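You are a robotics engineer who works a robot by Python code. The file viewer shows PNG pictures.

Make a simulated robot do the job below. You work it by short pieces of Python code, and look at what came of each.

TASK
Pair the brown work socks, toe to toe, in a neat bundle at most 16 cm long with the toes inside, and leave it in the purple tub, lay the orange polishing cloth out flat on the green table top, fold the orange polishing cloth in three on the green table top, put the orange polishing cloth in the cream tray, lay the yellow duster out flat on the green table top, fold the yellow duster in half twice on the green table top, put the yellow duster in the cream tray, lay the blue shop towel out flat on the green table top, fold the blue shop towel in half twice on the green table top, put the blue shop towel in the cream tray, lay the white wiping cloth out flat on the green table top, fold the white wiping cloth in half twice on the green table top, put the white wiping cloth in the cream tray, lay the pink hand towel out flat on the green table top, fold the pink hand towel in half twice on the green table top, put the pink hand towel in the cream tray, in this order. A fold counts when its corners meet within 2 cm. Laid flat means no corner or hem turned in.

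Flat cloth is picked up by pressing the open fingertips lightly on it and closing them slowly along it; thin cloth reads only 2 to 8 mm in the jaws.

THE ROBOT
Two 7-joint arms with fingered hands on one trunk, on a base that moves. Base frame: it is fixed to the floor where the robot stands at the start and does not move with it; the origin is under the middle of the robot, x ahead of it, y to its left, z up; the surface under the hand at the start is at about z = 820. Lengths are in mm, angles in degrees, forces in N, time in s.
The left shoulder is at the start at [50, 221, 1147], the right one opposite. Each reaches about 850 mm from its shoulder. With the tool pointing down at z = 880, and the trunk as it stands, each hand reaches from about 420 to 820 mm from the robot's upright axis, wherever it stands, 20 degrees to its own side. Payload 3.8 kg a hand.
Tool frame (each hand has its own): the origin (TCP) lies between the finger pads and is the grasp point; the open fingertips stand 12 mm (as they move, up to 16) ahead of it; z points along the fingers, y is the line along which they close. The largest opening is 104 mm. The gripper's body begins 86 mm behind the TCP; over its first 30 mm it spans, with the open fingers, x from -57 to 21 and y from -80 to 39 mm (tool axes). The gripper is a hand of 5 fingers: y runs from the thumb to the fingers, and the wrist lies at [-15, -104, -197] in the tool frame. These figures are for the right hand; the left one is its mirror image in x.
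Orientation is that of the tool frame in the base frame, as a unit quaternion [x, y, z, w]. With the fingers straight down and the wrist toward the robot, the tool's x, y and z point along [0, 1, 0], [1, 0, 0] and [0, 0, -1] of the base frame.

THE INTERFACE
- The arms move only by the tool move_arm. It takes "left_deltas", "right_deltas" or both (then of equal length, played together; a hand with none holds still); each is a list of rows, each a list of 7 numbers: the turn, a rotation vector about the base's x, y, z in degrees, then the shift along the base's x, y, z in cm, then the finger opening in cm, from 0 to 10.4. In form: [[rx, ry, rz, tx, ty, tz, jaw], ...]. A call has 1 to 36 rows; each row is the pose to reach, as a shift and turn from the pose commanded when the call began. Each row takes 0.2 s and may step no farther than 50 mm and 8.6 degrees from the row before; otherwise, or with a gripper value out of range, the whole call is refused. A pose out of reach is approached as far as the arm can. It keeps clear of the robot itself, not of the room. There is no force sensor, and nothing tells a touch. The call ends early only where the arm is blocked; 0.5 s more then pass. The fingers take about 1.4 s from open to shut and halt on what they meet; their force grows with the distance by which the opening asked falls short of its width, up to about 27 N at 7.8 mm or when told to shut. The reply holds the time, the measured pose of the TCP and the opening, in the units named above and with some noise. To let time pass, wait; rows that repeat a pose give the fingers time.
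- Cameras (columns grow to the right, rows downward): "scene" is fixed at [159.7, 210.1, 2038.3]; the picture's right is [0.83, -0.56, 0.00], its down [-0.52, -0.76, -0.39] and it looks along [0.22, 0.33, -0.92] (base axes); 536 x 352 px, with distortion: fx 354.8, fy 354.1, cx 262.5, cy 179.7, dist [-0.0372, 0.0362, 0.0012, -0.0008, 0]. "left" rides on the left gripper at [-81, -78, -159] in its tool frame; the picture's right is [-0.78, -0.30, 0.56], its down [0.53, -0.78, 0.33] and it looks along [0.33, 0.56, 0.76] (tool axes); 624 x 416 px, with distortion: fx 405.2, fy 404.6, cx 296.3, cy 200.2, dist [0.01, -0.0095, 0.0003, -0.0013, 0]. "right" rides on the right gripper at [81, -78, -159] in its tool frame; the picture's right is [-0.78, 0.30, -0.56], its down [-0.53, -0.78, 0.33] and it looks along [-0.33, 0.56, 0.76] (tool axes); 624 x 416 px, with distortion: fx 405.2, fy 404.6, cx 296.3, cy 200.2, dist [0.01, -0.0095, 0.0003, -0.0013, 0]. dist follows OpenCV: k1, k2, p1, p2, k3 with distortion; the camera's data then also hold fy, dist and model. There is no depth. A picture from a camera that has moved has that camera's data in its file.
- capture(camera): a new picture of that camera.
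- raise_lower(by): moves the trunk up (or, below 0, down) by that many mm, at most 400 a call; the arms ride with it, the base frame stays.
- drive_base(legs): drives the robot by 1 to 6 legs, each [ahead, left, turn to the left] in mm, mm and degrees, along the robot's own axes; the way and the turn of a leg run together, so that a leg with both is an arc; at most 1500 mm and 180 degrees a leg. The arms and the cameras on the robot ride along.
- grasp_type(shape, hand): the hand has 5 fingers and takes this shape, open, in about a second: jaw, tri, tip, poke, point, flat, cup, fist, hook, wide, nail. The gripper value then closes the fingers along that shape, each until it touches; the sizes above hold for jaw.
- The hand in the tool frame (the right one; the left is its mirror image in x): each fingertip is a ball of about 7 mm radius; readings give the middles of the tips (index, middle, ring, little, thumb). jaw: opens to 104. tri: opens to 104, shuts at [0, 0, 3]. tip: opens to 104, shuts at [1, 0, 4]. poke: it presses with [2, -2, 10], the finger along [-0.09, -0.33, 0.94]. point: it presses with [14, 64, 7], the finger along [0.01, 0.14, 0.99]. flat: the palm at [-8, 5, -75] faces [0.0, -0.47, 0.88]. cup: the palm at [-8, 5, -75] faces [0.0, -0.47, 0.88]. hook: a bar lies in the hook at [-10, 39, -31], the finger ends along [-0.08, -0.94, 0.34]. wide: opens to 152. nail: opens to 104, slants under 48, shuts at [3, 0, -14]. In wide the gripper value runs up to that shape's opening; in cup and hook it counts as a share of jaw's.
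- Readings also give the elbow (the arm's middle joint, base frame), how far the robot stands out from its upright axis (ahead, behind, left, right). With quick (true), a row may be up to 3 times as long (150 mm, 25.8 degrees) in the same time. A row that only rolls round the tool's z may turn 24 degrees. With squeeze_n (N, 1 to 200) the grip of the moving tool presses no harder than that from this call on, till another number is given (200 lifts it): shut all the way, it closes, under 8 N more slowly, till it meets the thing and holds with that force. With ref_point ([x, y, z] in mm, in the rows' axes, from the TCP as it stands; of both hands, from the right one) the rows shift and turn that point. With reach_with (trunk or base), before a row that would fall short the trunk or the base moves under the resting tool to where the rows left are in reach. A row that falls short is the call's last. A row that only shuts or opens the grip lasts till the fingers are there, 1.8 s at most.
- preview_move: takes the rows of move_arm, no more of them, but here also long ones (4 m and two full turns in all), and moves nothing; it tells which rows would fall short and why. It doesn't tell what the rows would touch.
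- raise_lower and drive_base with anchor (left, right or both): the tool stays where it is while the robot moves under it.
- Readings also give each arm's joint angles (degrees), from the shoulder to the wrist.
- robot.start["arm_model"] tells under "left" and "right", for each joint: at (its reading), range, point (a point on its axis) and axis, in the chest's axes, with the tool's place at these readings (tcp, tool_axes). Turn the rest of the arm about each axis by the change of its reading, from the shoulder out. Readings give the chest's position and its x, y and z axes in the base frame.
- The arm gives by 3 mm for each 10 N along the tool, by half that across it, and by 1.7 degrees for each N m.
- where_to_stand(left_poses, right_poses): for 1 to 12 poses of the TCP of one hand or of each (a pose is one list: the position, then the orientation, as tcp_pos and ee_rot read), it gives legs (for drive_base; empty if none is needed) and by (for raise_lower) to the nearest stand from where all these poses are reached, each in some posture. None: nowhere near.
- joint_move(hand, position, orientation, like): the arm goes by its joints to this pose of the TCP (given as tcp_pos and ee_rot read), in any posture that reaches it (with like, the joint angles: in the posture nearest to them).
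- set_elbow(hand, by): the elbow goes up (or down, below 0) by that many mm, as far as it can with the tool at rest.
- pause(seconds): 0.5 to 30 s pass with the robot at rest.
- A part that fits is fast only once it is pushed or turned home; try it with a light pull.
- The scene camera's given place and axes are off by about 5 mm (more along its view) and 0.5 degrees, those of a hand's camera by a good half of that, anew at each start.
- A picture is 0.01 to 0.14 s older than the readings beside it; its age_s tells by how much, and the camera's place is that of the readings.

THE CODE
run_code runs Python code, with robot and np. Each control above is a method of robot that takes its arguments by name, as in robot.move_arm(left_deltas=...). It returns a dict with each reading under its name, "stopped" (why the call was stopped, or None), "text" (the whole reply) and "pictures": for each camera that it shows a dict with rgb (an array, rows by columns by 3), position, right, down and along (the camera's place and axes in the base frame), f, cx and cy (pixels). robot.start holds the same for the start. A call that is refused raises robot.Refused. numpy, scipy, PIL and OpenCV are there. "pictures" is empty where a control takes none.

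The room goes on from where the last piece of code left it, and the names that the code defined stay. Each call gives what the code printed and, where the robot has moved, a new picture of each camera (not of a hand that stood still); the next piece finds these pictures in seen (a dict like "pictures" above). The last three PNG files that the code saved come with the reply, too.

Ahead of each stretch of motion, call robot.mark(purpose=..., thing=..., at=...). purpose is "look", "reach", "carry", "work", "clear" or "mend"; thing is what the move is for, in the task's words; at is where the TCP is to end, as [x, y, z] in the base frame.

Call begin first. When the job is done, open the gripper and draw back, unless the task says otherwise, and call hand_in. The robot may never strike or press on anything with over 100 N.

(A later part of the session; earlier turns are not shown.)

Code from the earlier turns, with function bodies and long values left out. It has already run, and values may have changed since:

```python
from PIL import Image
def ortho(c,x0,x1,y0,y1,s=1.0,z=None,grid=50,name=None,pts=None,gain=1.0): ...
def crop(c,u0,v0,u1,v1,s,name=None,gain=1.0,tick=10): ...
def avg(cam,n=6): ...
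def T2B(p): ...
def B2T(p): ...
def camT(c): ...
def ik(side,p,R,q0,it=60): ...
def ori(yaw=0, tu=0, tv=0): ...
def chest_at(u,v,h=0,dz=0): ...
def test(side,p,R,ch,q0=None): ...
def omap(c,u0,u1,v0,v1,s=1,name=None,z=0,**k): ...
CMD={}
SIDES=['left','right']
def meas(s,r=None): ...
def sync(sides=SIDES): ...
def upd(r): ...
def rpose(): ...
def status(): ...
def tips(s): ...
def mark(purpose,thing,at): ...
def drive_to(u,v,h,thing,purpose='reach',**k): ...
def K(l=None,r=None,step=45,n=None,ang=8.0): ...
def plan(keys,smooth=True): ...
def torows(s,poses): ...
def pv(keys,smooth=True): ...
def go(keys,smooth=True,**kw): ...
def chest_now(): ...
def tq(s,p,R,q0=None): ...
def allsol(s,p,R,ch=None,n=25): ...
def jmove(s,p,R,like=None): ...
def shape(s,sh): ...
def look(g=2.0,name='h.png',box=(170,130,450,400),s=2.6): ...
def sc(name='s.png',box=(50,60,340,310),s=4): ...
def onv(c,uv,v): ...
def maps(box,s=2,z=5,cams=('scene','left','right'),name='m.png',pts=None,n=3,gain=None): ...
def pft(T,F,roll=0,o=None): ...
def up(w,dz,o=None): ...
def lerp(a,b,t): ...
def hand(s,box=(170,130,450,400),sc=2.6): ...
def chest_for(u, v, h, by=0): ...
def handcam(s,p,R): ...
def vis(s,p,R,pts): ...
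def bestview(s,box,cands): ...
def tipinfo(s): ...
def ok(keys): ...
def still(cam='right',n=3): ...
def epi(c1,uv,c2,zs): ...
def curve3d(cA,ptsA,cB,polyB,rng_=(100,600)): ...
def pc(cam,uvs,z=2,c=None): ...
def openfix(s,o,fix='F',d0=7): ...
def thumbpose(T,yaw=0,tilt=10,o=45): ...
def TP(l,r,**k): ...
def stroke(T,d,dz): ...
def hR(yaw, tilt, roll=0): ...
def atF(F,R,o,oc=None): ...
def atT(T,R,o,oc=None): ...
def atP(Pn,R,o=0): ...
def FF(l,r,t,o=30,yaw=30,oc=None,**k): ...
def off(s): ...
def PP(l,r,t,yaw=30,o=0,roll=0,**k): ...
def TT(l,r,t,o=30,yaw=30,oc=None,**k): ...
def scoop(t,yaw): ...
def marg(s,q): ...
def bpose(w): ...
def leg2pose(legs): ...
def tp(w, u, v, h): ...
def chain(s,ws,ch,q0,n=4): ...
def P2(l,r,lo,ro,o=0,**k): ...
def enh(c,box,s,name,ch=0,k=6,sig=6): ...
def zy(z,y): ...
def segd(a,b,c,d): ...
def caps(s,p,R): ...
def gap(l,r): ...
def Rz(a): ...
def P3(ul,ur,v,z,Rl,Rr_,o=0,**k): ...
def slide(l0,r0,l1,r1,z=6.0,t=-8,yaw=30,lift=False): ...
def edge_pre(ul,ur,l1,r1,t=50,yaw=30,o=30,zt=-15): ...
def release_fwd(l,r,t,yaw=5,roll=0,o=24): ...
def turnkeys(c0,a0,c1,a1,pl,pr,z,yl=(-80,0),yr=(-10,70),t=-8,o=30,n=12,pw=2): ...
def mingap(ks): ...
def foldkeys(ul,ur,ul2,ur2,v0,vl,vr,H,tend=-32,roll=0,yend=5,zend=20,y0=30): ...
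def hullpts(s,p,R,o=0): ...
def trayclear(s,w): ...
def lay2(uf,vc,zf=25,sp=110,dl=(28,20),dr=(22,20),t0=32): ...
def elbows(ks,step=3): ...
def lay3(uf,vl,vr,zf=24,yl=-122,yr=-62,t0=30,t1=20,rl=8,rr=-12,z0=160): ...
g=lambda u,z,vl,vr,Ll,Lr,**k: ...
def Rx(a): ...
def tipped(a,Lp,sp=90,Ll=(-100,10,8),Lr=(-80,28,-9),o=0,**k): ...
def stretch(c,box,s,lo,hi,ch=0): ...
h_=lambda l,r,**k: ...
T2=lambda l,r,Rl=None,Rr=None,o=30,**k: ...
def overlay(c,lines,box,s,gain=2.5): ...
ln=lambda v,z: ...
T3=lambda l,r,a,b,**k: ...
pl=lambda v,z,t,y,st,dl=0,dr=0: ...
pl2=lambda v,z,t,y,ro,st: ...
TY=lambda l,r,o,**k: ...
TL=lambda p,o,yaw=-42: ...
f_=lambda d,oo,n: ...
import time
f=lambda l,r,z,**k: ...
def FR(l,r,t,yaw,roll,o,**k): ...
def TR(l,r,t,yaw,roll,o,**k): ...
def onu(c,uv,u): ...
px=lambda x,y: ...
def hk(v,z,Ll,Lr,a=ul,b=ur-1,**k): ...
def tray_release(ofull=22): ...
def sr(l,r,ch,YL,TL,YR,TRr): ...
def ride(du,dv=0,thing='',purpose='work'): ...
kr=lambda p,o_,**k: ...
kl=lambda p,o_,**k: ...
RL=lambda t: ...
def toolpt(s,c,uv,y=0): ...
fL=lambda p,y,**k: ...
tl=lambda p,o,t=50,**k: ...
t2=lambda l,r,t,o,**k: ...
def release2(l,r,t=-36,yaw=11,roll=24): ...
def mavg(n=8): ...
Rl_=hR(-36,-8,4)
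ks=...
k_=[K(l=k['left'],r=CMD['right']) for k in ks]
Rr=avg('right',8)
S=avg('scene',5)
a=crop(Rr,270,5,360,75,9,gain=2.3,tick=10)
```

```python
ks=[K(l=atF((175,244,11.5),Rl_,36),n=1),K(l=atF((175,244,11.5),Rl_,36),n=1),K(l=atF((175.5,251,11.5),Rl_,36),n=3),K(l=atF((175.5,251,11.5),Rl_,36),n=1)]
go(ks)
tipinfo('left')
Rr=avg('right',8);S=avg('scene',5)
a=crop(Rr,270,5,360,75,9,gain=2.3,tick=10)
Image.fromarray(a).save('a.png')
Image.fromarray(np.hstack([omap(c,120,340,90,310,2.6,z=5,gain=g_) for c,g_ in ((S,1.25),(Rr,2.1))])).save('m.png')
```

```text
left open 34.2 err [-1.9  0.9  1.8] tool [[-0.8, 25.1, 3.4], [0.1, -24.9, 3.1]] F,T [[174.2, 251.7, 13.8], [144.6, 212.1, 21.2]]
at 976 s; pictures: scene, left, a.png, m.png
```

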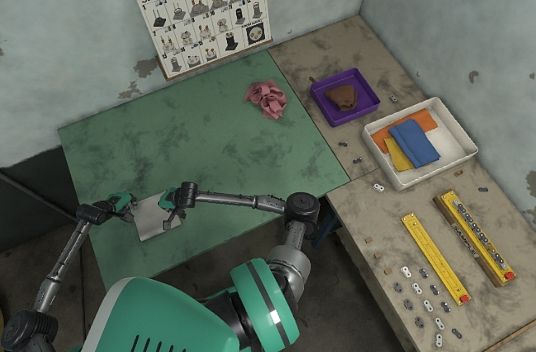

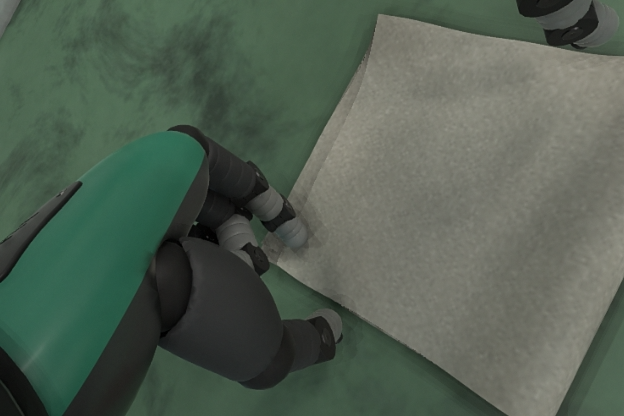

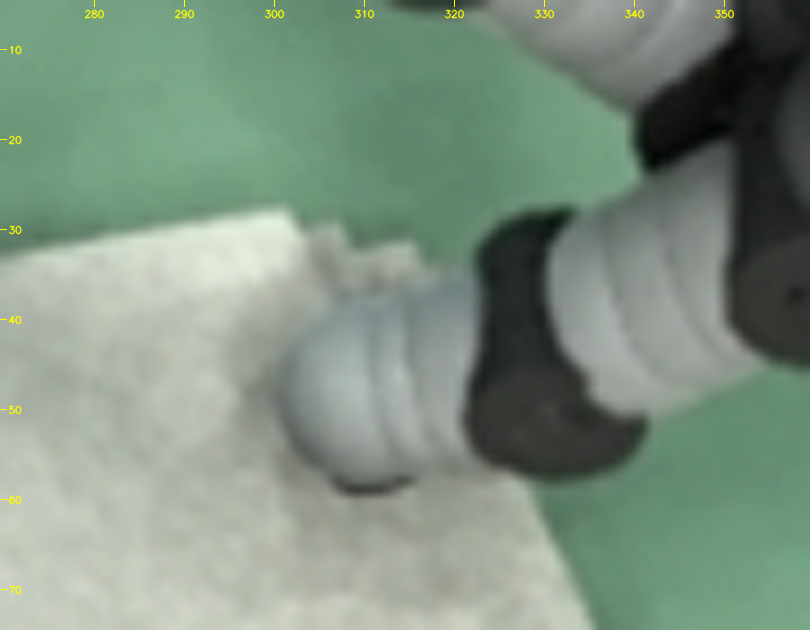

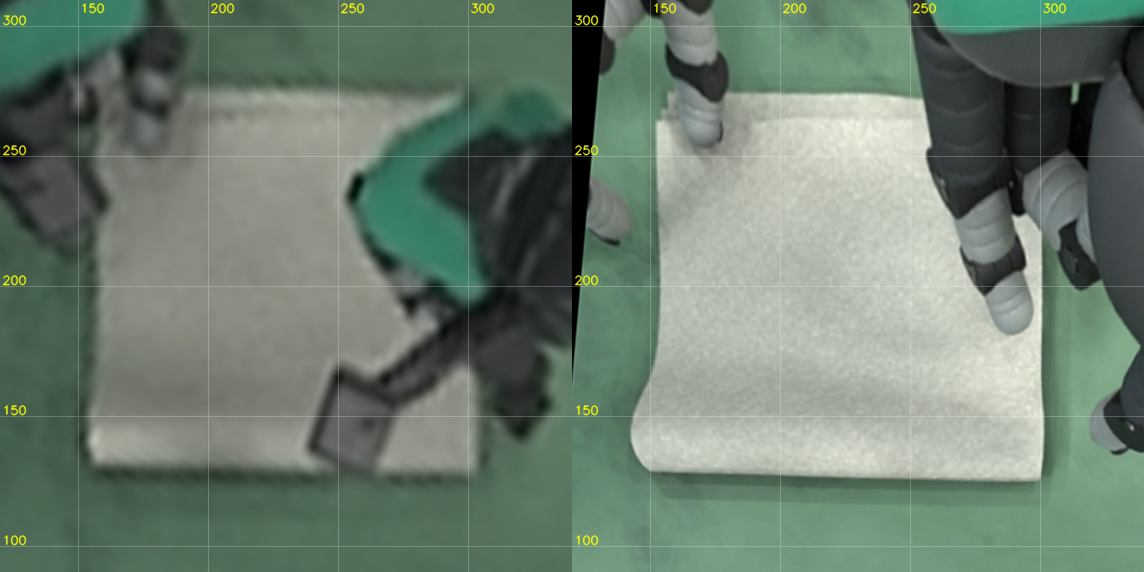

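```python
ks=[K(l=atF((174,244,18),Rl_,36),n=1),K(l=atF((173,236,15),Rl_,36),n=1),K(l=atF((173,236,10),Rl_,36),n=2),K(l=atF((173,236,10),Rl_,36),n=1),K(l=atF((174,245,10),Rl_,36),n=3),K(l=atF((174,245,10),Rl_,36),n=1)]
go(ks)
tipinfo('left')
Rr=avg('right',8);S=avg('scene',5)
a=crop(Rr,270,5,360,75,9,gain=2.3,tick=10)
Image.fromarray(a).save('a.png')
Image.fromarray(np.hstack([omap(c,120,340,90,310,2.6,z=5,gain=g_) for c,g_ in ((S,1.25),(Rr,2.1))])).save('m.png')
```

```text
left open 35.7 err [-1.1  0.7  1.4] tool [[-0.8, 25.1, 3.4], [1.2, -25.8, 3.1]] F,T [[173.6, 245.4, 11.9], [142.5, 205.8, 19.3]]
at 978 s; pictures: scene, left, a.png, m.png
```

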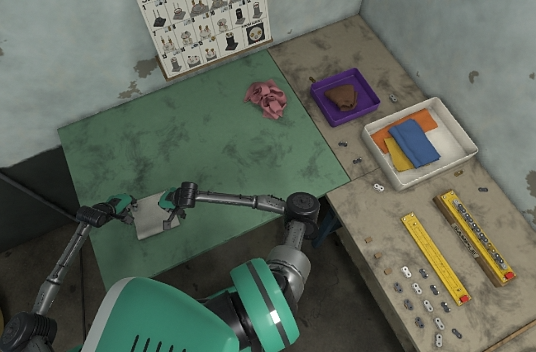

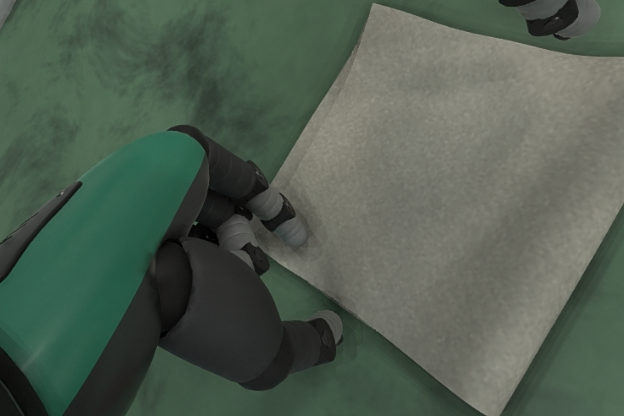

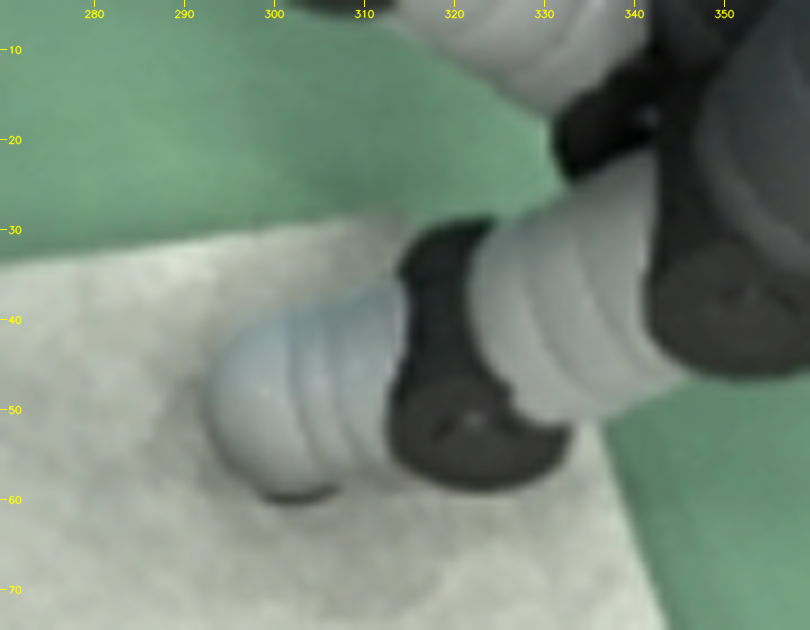

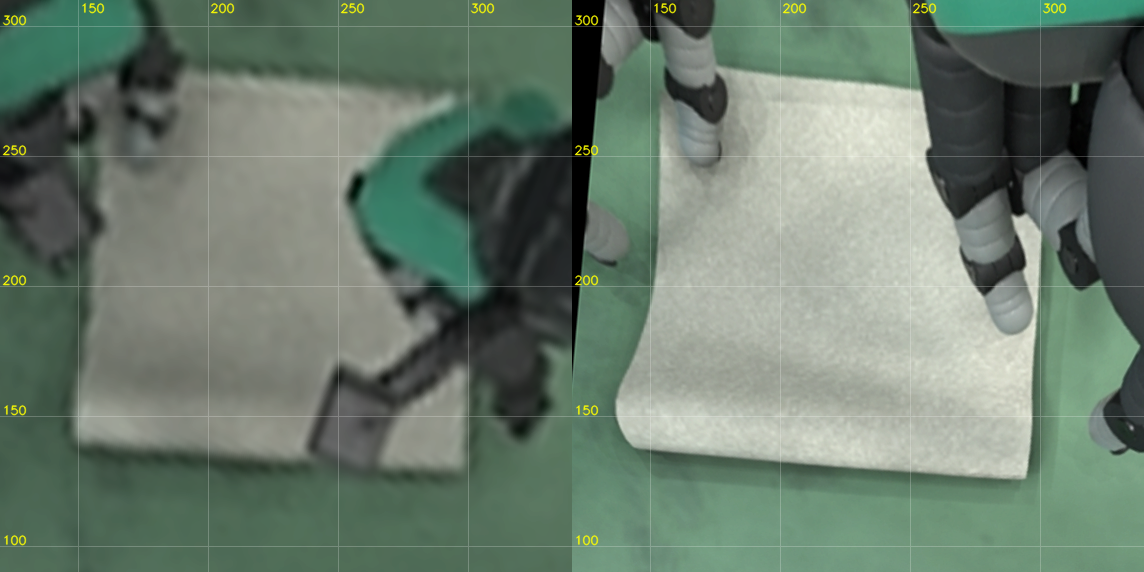

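```python
mark('clear','white wiping cloth',(160,160,50))
ks=[K(l=atF((174,243,24),Rl_,36),n=2),K(l=atF((168,180,42),Rl_,36),step=35)]
go(ks)
L=avg('left',6);Rr=avg('right',10);S=avg('scene',8)
a=crop(Rr,280,5,360,75,10,gain=2.2,tick=10)
Image.fromarray(a).save('a.png')
Image.fromarray(np.hstack([omap(c,120,340,90,310,2.6,z=5,gain=g_) for c,g_ in ((S,1.25),(L,1.6),(Rr,2.1))])).save('m.png')
print(camT(Rr)['position'].round())
```

```text
[283.  62. 226.]
at 979 s; pictures: scene, left, a.png, m.png
```

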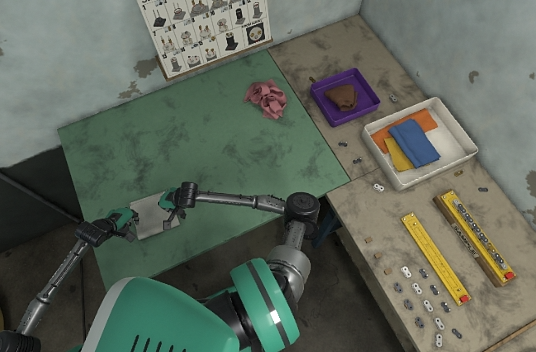

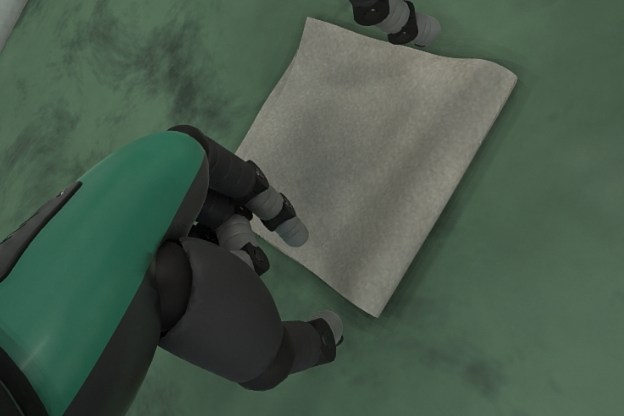

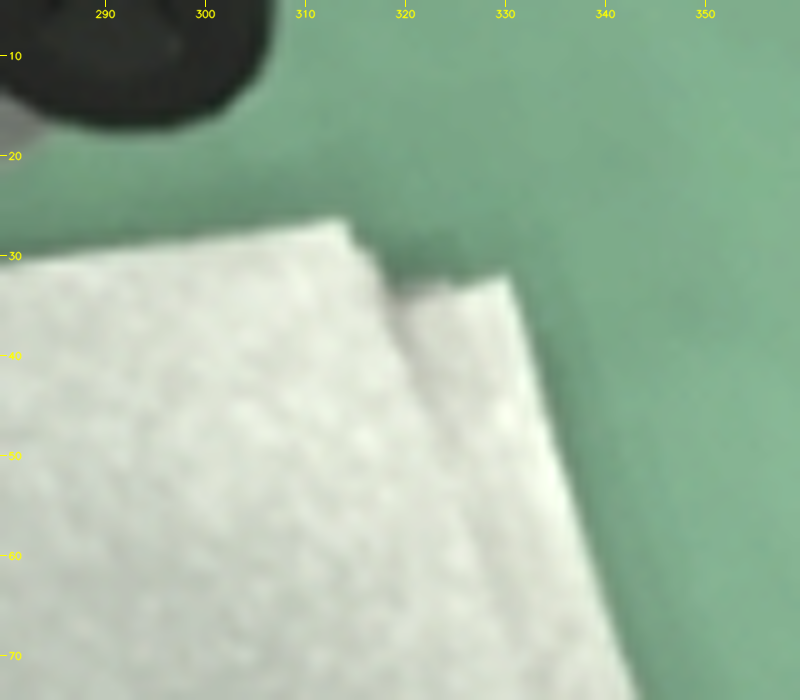

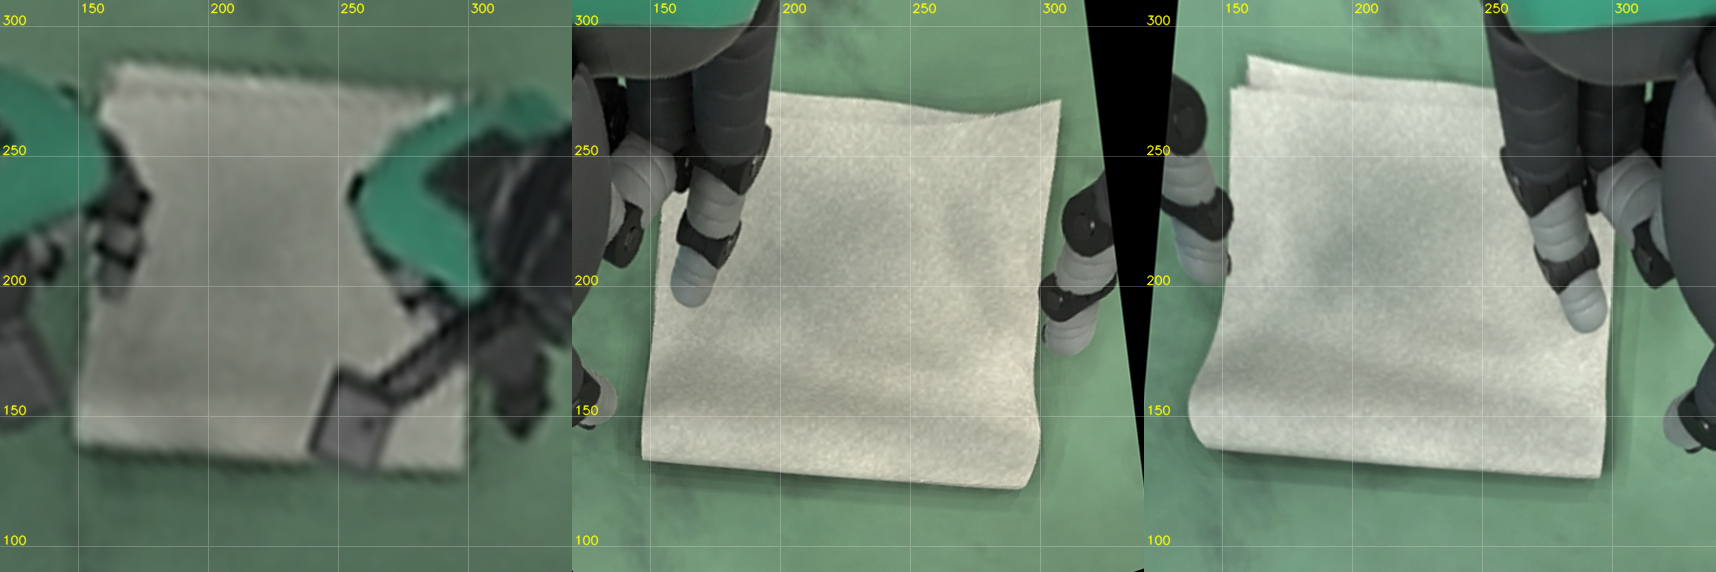

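```python
mark('work','white wiping cloth',(290,0,18))
def F2(l,r,t=-8,yaw=39,roll=5,o=44,**k): return K(l=atF(l,hR(-yaw,t,roll),o),r=atF(r,hR(yaw,t,-roll),o),**k)
zl,zr=8.4,9.4
ks=[F2((173,170,20),(273,163,21),n=2),F2((173,170,zl),(273,163,zr),n=3),F2((173,170,zl),(273,163,zr),n=1),F2((178,11,zl),(278,13,zr),step=11),F2((178,11,zl),(278,13,zr),n=1)]
print(mingap(ks)); assert ok(ks); go(ks)
for s in SIDES: tipinfo(s)
L=avg('left',4);Rr=avg('right',8);S=avg('scene',6)
Image.fromarray(np.hstack([omap(c,120,340,-50,170,2.6,z=5,gain=g_) for c,g_ in ((S,1.25),(L,1.6),(Rr,2.1))])).save('m.png')
```

```text
((52, 'cam', 'cam'), 0)
left open 44.1 err [ 0.5 -0.   1.7] tool [[0.0, 29.2, 4.4], [-0.6, -30.3, 2.4]] F,T [[178.5, 11.0, 9.5], [142.0, -34.8, 20.2]]
right open 44.5 err [-0.5 -0.1 -0.1] tool [[-0.4, 29.6, 3.6], [-0.6, -29.7, 2.9]] F,T [[277.4, 13.7, 9.7], [314.5, -31.7, 18.4]]
at 984 s; pictures: scene, right, left, m.png
```

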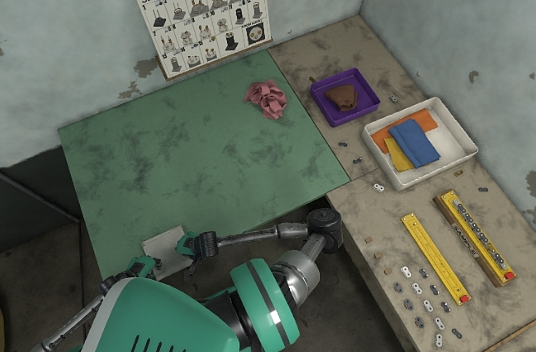

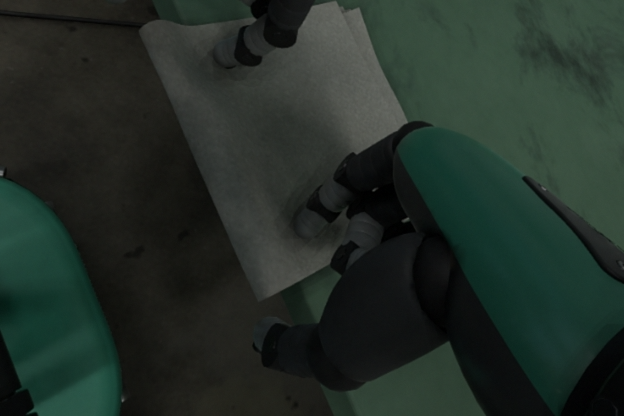

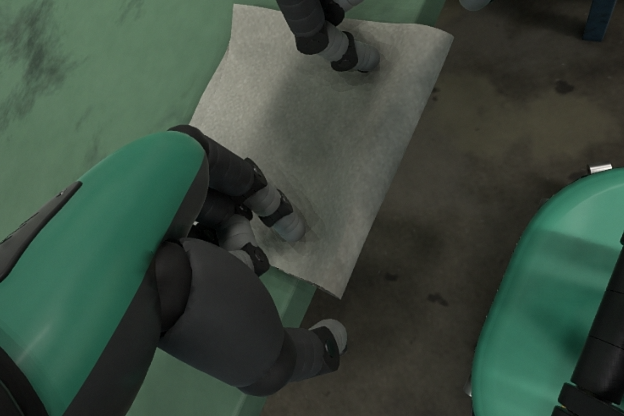

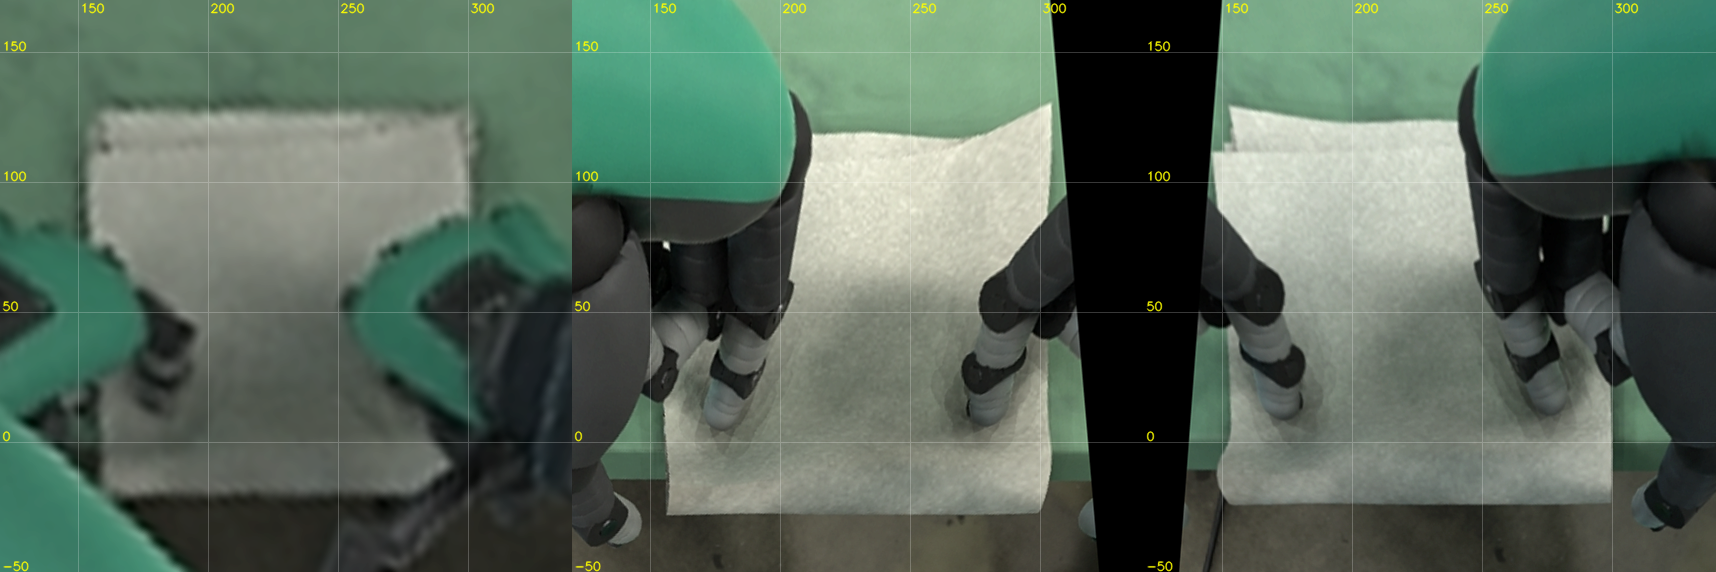

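```python
ul,ur=183,273
mark('reach','white wiping cloth',(ur,8,8))
ks=[FR((178,12,30),(278,13,31),-2,37,5,44,n=3),
    FR((181,0,33),(275,0,34),33,23,8,46,n=5),
    TR((ul-9,-42,-25),(ur+9,-42,-23),52,13,11,50,n=4),
    TR((ul-2,-10,-25),(ur+2,-9,-23),54,13,11,50,n=3),
    TR((ul-2,-8.5,-12),(ur+2,-7.5,-10),54,13,11,40,n=2)]
print(mingap(ks),elbows(ks)); assert ok(ks); go(ks)
for s in SIDES: tipinfo(s)
L=avg('left',4);Rr=avg('right',4)
Image.fromarray(np.hstack([crop(L,240,60,600,380,2.3,gain=2.4,tick=0),crop(Rr,24,60,384,380,2.3,gain=3.2,tick=0)])).save('h.png')
Image.fromarray(omap(avg('scene',6),120,340,-50,170,3,z=5,gain=1.25)).save('m.png')
```

```text
((27, 'cam', 'cam'), 14) {'left': [257, 263, 253, 225, 202, 199, 201], 'right': [260, 264, 252, 224, 202, 198, 200]}
["left hand would fall short: row 13, 14, 15, 16 (row 13: the arm would meet the robot's body; short by 8.0 mm and 1.0 degrees; another posture of the arm reaches the last ", "right hand would fall short: row 13, 14, 15, 16 (row 13: the arm would meet the robot's body; short by 8.0 mm and 1.0 degrees; another posture of the arm reaches the last"]
Traceback (most recent call last):
  File "code351", line 8, in <module>
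    print(mingap(ks),elbows(ks)); assert ok(ks); go(ks)
                                         ~~^^^^
AssertionError
at 984 s; pictures: scene
```

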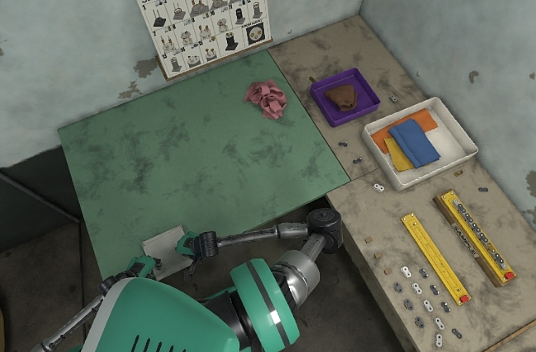

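```python
ks=[FR((178,12,30),(278,13,31),-2,37,5,44,n=3),
    FR((181,0,33),(275,0,34),31,28,7,46,n=5),
    TR((ul-11,-41,-24),(ur+11,-41,-22),47,22,8,50,n=3),
    TR((ul-3,-10,-24),(ur+3,-9,-22),52,15,10,50,n=3),
    TR((ul-2,-8.5,-12),(ur+2,-7.5,-10),54,14,10,40,n=2)]
print(mingap(ks),elbows(ks)); assert ok(ks); go(ks)
for s in SIDES: tipinfo(s)
L=avg('left',4);Rr=avg('right',4)
Image.fromarray(np.hstack([crop(L,240,60,600,380,2.3,gain=2.4,tick=0),crop(Rr,24,60,384,380,2.3,gain=3.2,tick=0)])).save('h.png')
Image.fromarray(omap(avg('scene',6),120,340,-50,170,3,z=5,gain=1.25)).save('m.png')
```

```text
((28, 'cam', 'cam'), 15) {'left': [257, 264, 262, 231, 206, 201, 201], 'right': [260, 266, 261, 230, 205, 200, 201]}
left open 38.4 err [-1.4  0.3  2.1] tool [[0.5, 25.8, 4.3], [0.2, -26.2, 2.8]] F,T [[187.1, 23.2, 31.9], [179.6, -7.9, -9.2]]
right open 39.5 err [-0.7 -1.3 -0.2] tool [[-0.4, 25.8, 3.8], [0.0, -25.6, 2.9]] F,T [[267.0, 22.3, 31.9], [274.0, -8.1, -9.0]]
at 988 s; pictures: scene, right, left, h.png, m.png
```

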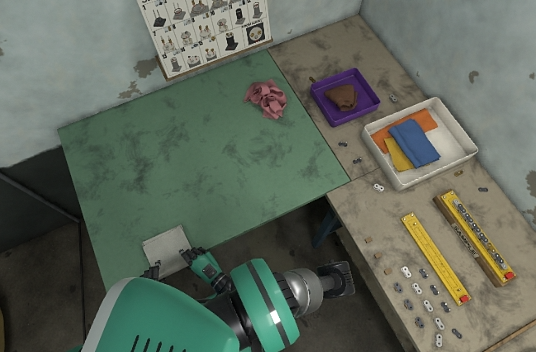

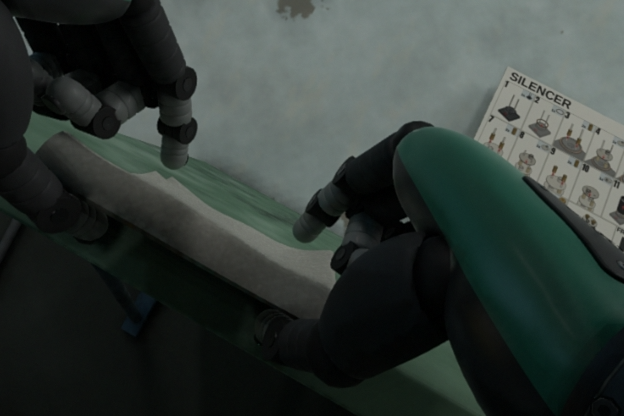

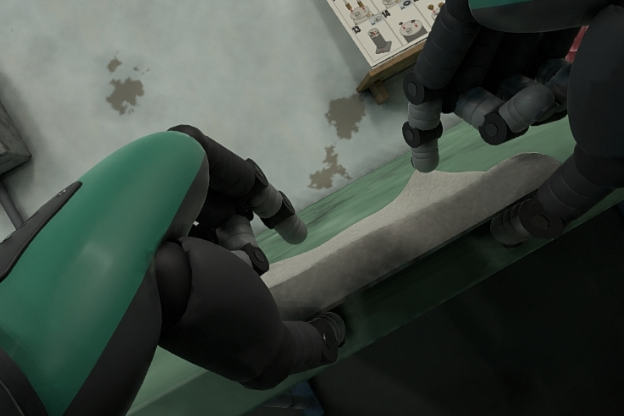

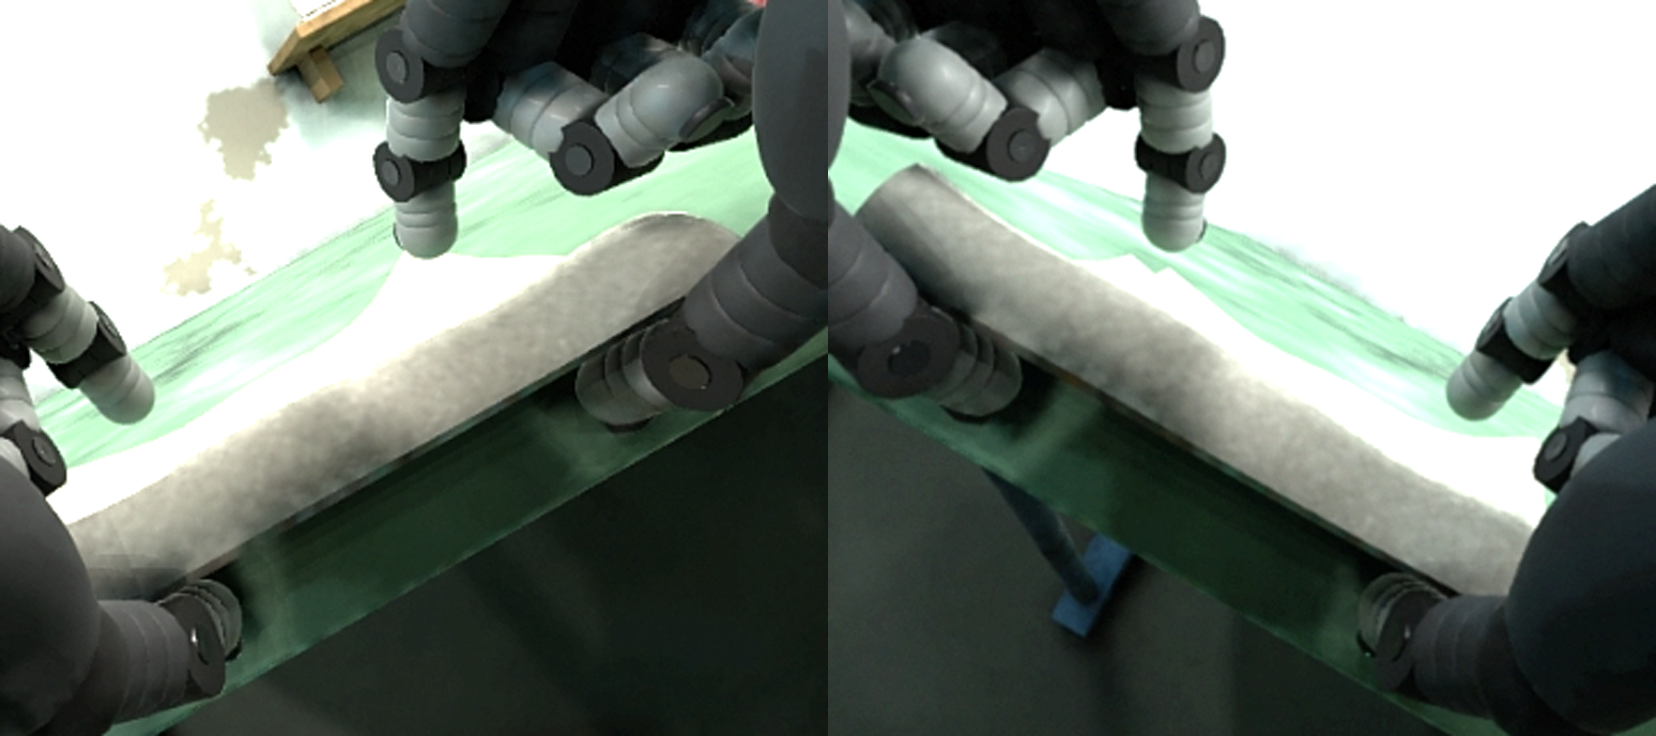

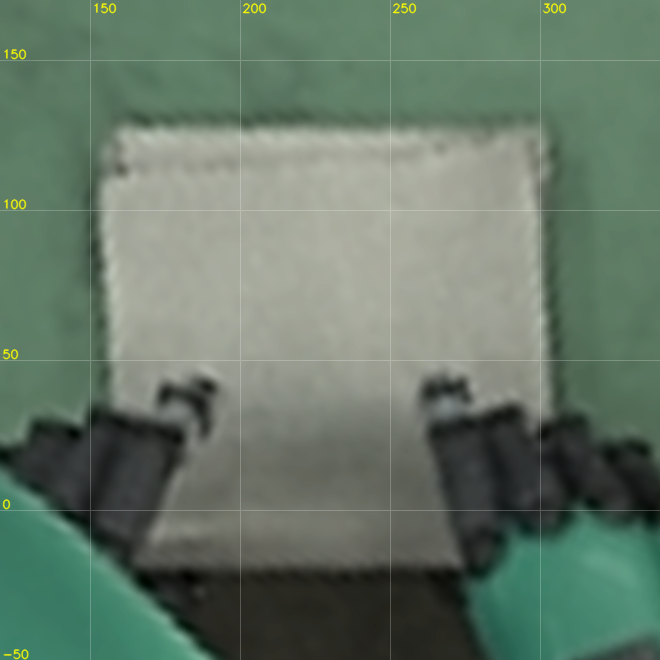

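```python
ks=[TR((ul-1,-9,-3),(ur+2,-7.5,-1),54,14,10,28,n=2),TR((ul-1,-9,0),(ur+1,-7.5,2),54,14,10,12,n=2),PP((ul+1,-4,6),(ur,-2.5,8),54,yaw=14,roll=10,n=1),PP((ul+1,-4,6),(ur,-2.5,8),54,yaw=14,roll=10,n=1)]
assert ok(ks); go(ks,squeeze_n=8); time.sleep(.9)
for s in SIDES: tipinfo(s)
a=omap(avg('scene',6),120,340,-50,170,3,z=5,gain=1.25)
L=avg('left',3);Rr=avg('right',3)
Image.fromarray(np.hstack([crop(L,240,60,600,380,2.3,gain=2.4,tick=0),crop(Rr,24,60,384,380,2.3,gain=3.2,tick=0)])).save('h.png')
Image.fromarray(a).save('m.png')
def hk(v,z,Ll,Lr,a=0,**k): return K(l=atP((ul+1-a,v-1,z-2),hR(*Ll)),r=atP((ur,v,z),hR(*Lr)),**k)
lift=[hk(10,36,(-14,46,10),(14,50,-10),n=3),hk(48,80,(-13,30,10),(13,42,-8),a=1,step=22),hk(100,126,(-11,17,8),(11,36,-4),a=1,step=25),hk(155,174,(-9,9,6),(9,33,-1),a=2,step=28),hk(210,218,(-8,8,5),(7,33,1),a=2,step=22)]
print(mingap(lift),ok(lift))
```

```text
["right hand would fall short: row 5, 6 (row 5: the arm would meet the robot's body; short by 3.0 mm and 0.0 degrees; the last pose is in reach with the trunk moved by -50."]
Traceback (most recent call last):
  File "code353", line 2, in <module>
    assert ok(ks); go(ks,squeeze_n=8); time.sleep(.9)
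           ~~^^^^
AssertionError
at 988 s; pictures: scene
```

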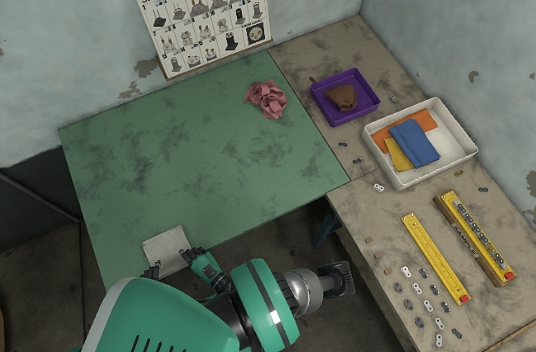

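```python
ks=[TR((ul-1,-9,-3),(ur+2,-7.5,-1),53,14,10,28,n=2),TR((ul-1,-9,0),(ur+1,-7.5,2),52,15,10,12,n=2),PP((ul+1,-4,6),(ur,-2.5,8),51,yaw=15,roll=10,n=1),PP((ul+1,-4,6),(ur,-2.5,8),51,yaw=15,roll=10,n=1)]
assert ok(ks); go(ks,squeeze_n=8); time.sleep(.9)
for s in SIDES: tipinfo(s)
a=omap(avg('scene',6),120,340,-50,170,3,z=5,gain=1.25)
L=avg('left',3);Rr=avg('right',3)
Image.fromarray(np.hstack([crop(L,240,60,600,380,2.3,gain=2.4,tick=0),crop(Rr,24,60,384,380,2.3,gain=3.2,tick=0)])).save('h.png')
Image.fromarray(a).save('m.png')
def hk(v,z,Ll,Lr,a=0,**k): return K(l=atP((ul+1-a,v-1,z-2),hR(*Ll)),r=atP((ur,v,z),hR(*Lr)),**k)
lift=[hk(10,36,(-14,44,10),(14,48,-10),n=3),hk(48,80,(-13,30,10),(13,42,-8),a=1,step=22),hk(100,126,(-11,17,8),(11,36,-4),a=1,step=25),hk(155,174,(-9,9,6),(9,33,-1),a=2,step=28),hk(210,218,(-8,8,5),(7,33,1),a=2,step=22)]
print(mingap(lift),ok(lift))
```

```text
left open 0.1 err [-2.   0.8  0.9] tool [[-1.6, 6.5, 4.8], [-0.2, -12.1, 4.2]] F,T [[185.0, 1.1, 11.2], [180.5, -10.1, -3.0]]
right open 3.7 err [ 0.8 -0.5 -0.3] tool [[0.8, 8.1, 4.8], [-0.1, -11.2, 2.9]] F,T [[271.2, 2.5, 13.2], [275.9, -10.2, -0.7]]
((15, 'cam', 'cam'), 7) True
at 991 s; pictures: scene, right, left, h.png, m.png
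```

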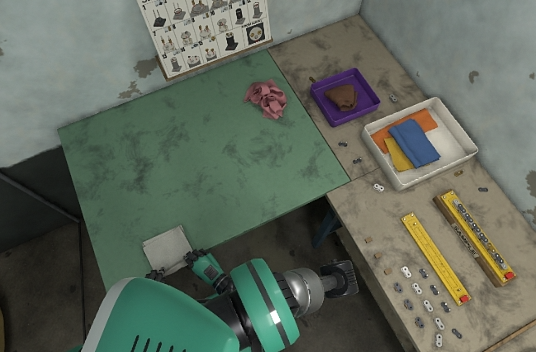

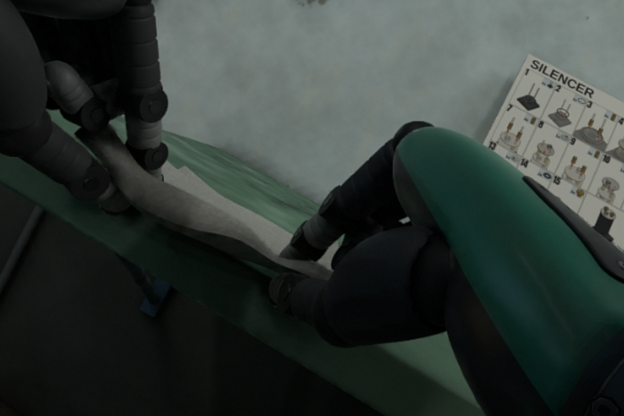

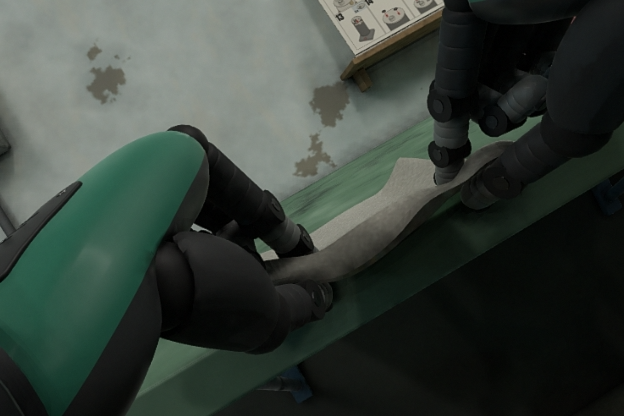

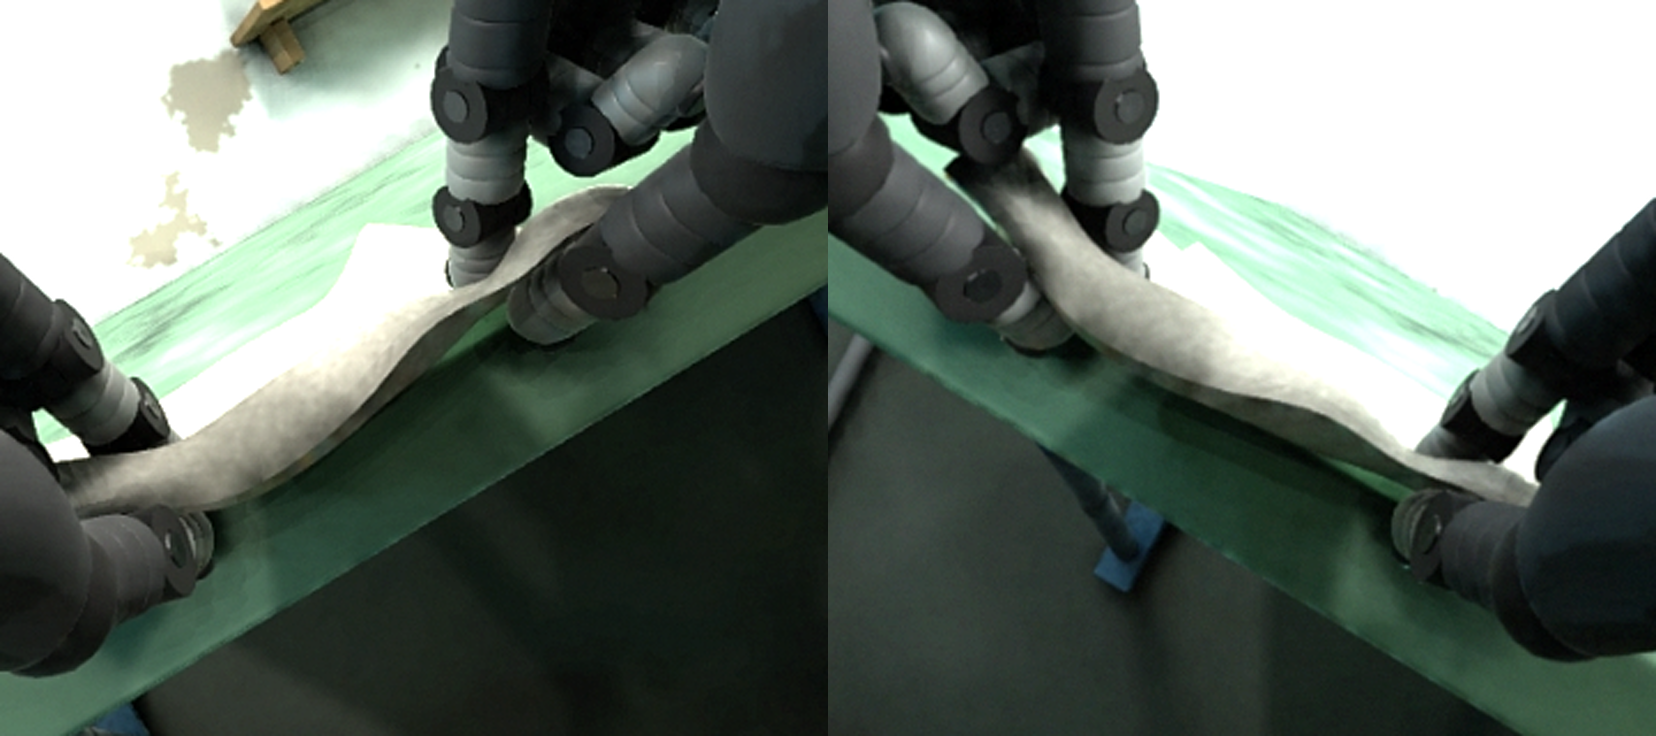

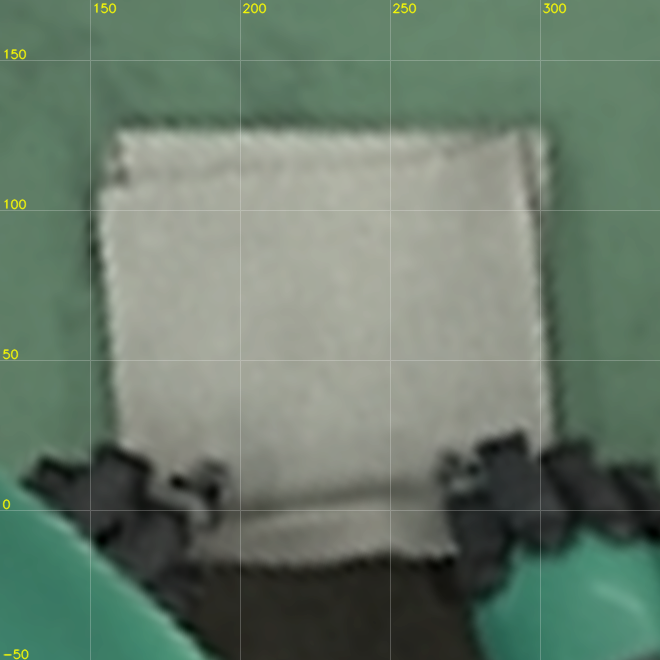

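```python
mark('carry','white wiping cloth',(273,210,225))
lift[-1]=hk(215,226,(-8,8,5),(7,33,1),a=2,step=22)
assert ok(lift); go(lift)
time.sleep(.5)
L=avg('left',2);Rr=avg('right',2)
Image.fromarray(np.hstack([crop(L,0,0,624,416,1.35,gain=1.7,tick=0),crop(Rr,0,0,624,416,1.35,gain=2.2,tick=0)])).save('h.png')
for s in SIDES: tipinfo(s)
Ll,Lr=(-98,8,5),(-83,33,1)
for by in (80,10,0,-10):
    ch=chest_for(590,-263,-80,by)
    for (u,z) in ([(1290,226),(1300,226)] if by==80 else [(1335,146),(1335,132),(1305,105),(1228,36)]):
        l=atP((u,66,z),hR(*Ll));r=atP((u,-25,z),hR(*Lr))
        print(by,u,z,[(test(s,w[0],w[1],ch)[1:3],test(s,w[0],w[1],ch)[3][2],test(s,w[0],w[1],ch)[0][3]) for s,w in (('left',l),('right',r))],trayclear('left',l[:2]),trayclear('right',r[:2]),gap(l,r)[0])
```

```text
left open 0.1 err [-0.2  0.6  1.9] tool [[-3.3, 6.3, 5.1], [0.3, -10.5, 3.2]] F,T [[186.1, 220.5, 225.4], [180.0, 204.3, 224.7]]
right open 0.1 err [ 0.5 -0.3 -1.4] tool [[2.9, 6.8, 5.9], [0.0, -7.3, 3.2]] F,T [[269.8, 221.4, 226.2], [274.3, 208.5, 220.8]]
80 1290 226 [((np.float64(0.0), np.float64(0.0)), np.float64(348.0), np.float64(37.0)), ((np.float64(0.0), np.float64(0.0)), np.float64(339.0), np.float64(34.0))] (81, 10) (106, 8) (32, 'cam', 'wrist')
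80 1300 226 [((np.float64(0.0), np.float64(0.0)), np.float64(370.0), np.float64(27.0)), ((np.float64(0.0), np.float64(0.0)), np.float64(351.0), np.float64(26.0))] (71, 10) (96, 8) (32, 'cam', 'wrist')
10 1335 146 [((np.float64(9.1), np.float64(0.5)), np.float64(333.0), np.float64(11.0)), ((np.float64(112.1), np.float64(7.2)), np.float64(318.0), np.float64(3.0))] (36, 10) (61, 8) (32, 'cam', 'wrist')
10 1335 132 [((np.float64(16.1), np.float64(0.8)), np.float64(284.0), np.float64(29.0)), ((np.float64(111.4), np.float64(7.9)), np.float64(304.0), np.float64(4.0))] (36, 10) (61, 8) (32, 'cam', 'wrist')
10 1305 105 [((np.float64(0.0), np.float64(0.0)), np.float64(247.0), np.float64(39.0)), ((np.float64(0.0), np.float64(0.0)), np.float64(243.0), np.float64(32.0))] (66, 10) (80, 9) (32, 'cam', 'wrist')
10 1228 36 [((np.float64(0.0), np.float64(0.0)), np.float64(155.0), np.float64(71.0)), ((np.float64(0.0), np.float64(0.0)), np.float64(164.0), np.float64(54.0))] (28, 9) (22, 13) (32, 'cam', 'wrist')
0 1335 146 [((np.float64(6.3), np.float64(0.4)), np.float64(313.0), np.float64(17.0)), ((np.float64(40.8), np.float64(2.9)), np.float64(286.0), np.float64(15.0))] (36, 10) (61, 8) (32, 'cam', 'wrist')
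0 1335 132 [((np.float64(7.2), np.float64(0.4)), np.float64(295.0), np.float64(21.0)), ((np.float64(57.8), np.float64(4.0)), np.float64(283.0), np.float64(12.0))] (36, 10) (61, 8) (32, 'cam', 'wrist')
0 1305 105 [((np.float64(0.0), np.float64(0.0)), np.float64(236.0), np.float64(42.0)), ((np.float64(0.0), np.float64(0.0)), np.float64(231.0), np.float64(36.0))] (66, 10) (80, 9) (32, 'cam', 'wrist')
0 1228 36 [((np.float64(0.0), np.float64(0.0)), np.float64(146.0), np.float64(72.0)), ((np.float64(0.0), np.float64(0.0)), np.float64(154.0), np.float64(57.0))] (28, 9) (22, 13) (32, 'cam', 'wrist')
-10 1335 146 [((np.float64(2.1), np.float64(0.2)), np.float64(330.0), np.float64(8.0)), ((np.float64(0.0), np.float64(0.0)), np.float64(272.0), np.float64(22.0))] (36, 10) (61, 8) (32, 'cam', 'wrist')
-10 1335 132 [((np.float64(1.9), np.float64(0.2)), np.float64(323.0), np.float64(8.0)), ((np.float64(17.3), np.float64(1.2)), np.float64(269.0), np.float64(19.0))] (36, 10) (61, 8) (32, 'cam', 'wrist')
-10 1305 105 [((np.float64(0.0), np.float64(0.0)), np.float64(226.0), np.float64(44.0)), ((np.float64(0.0), np.float64(0.0)), np.float64(221.0), np.float64(40.0))] (66, 10) (80, 9) (32, 'cam', 'wrist')
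-10 1228 36 [((np.float64(0.0), np.float64(0.0)), np.float64(138.0), np.float64(74.0)), ((np.float64(0.0), np.float64(0.0)), np.float64(144.0), np.float64(60.0))] (28, 9) (22, 13) (32, 'cam', 'wrist')
at 996 s; pictures: scene, right, left, h.png
```

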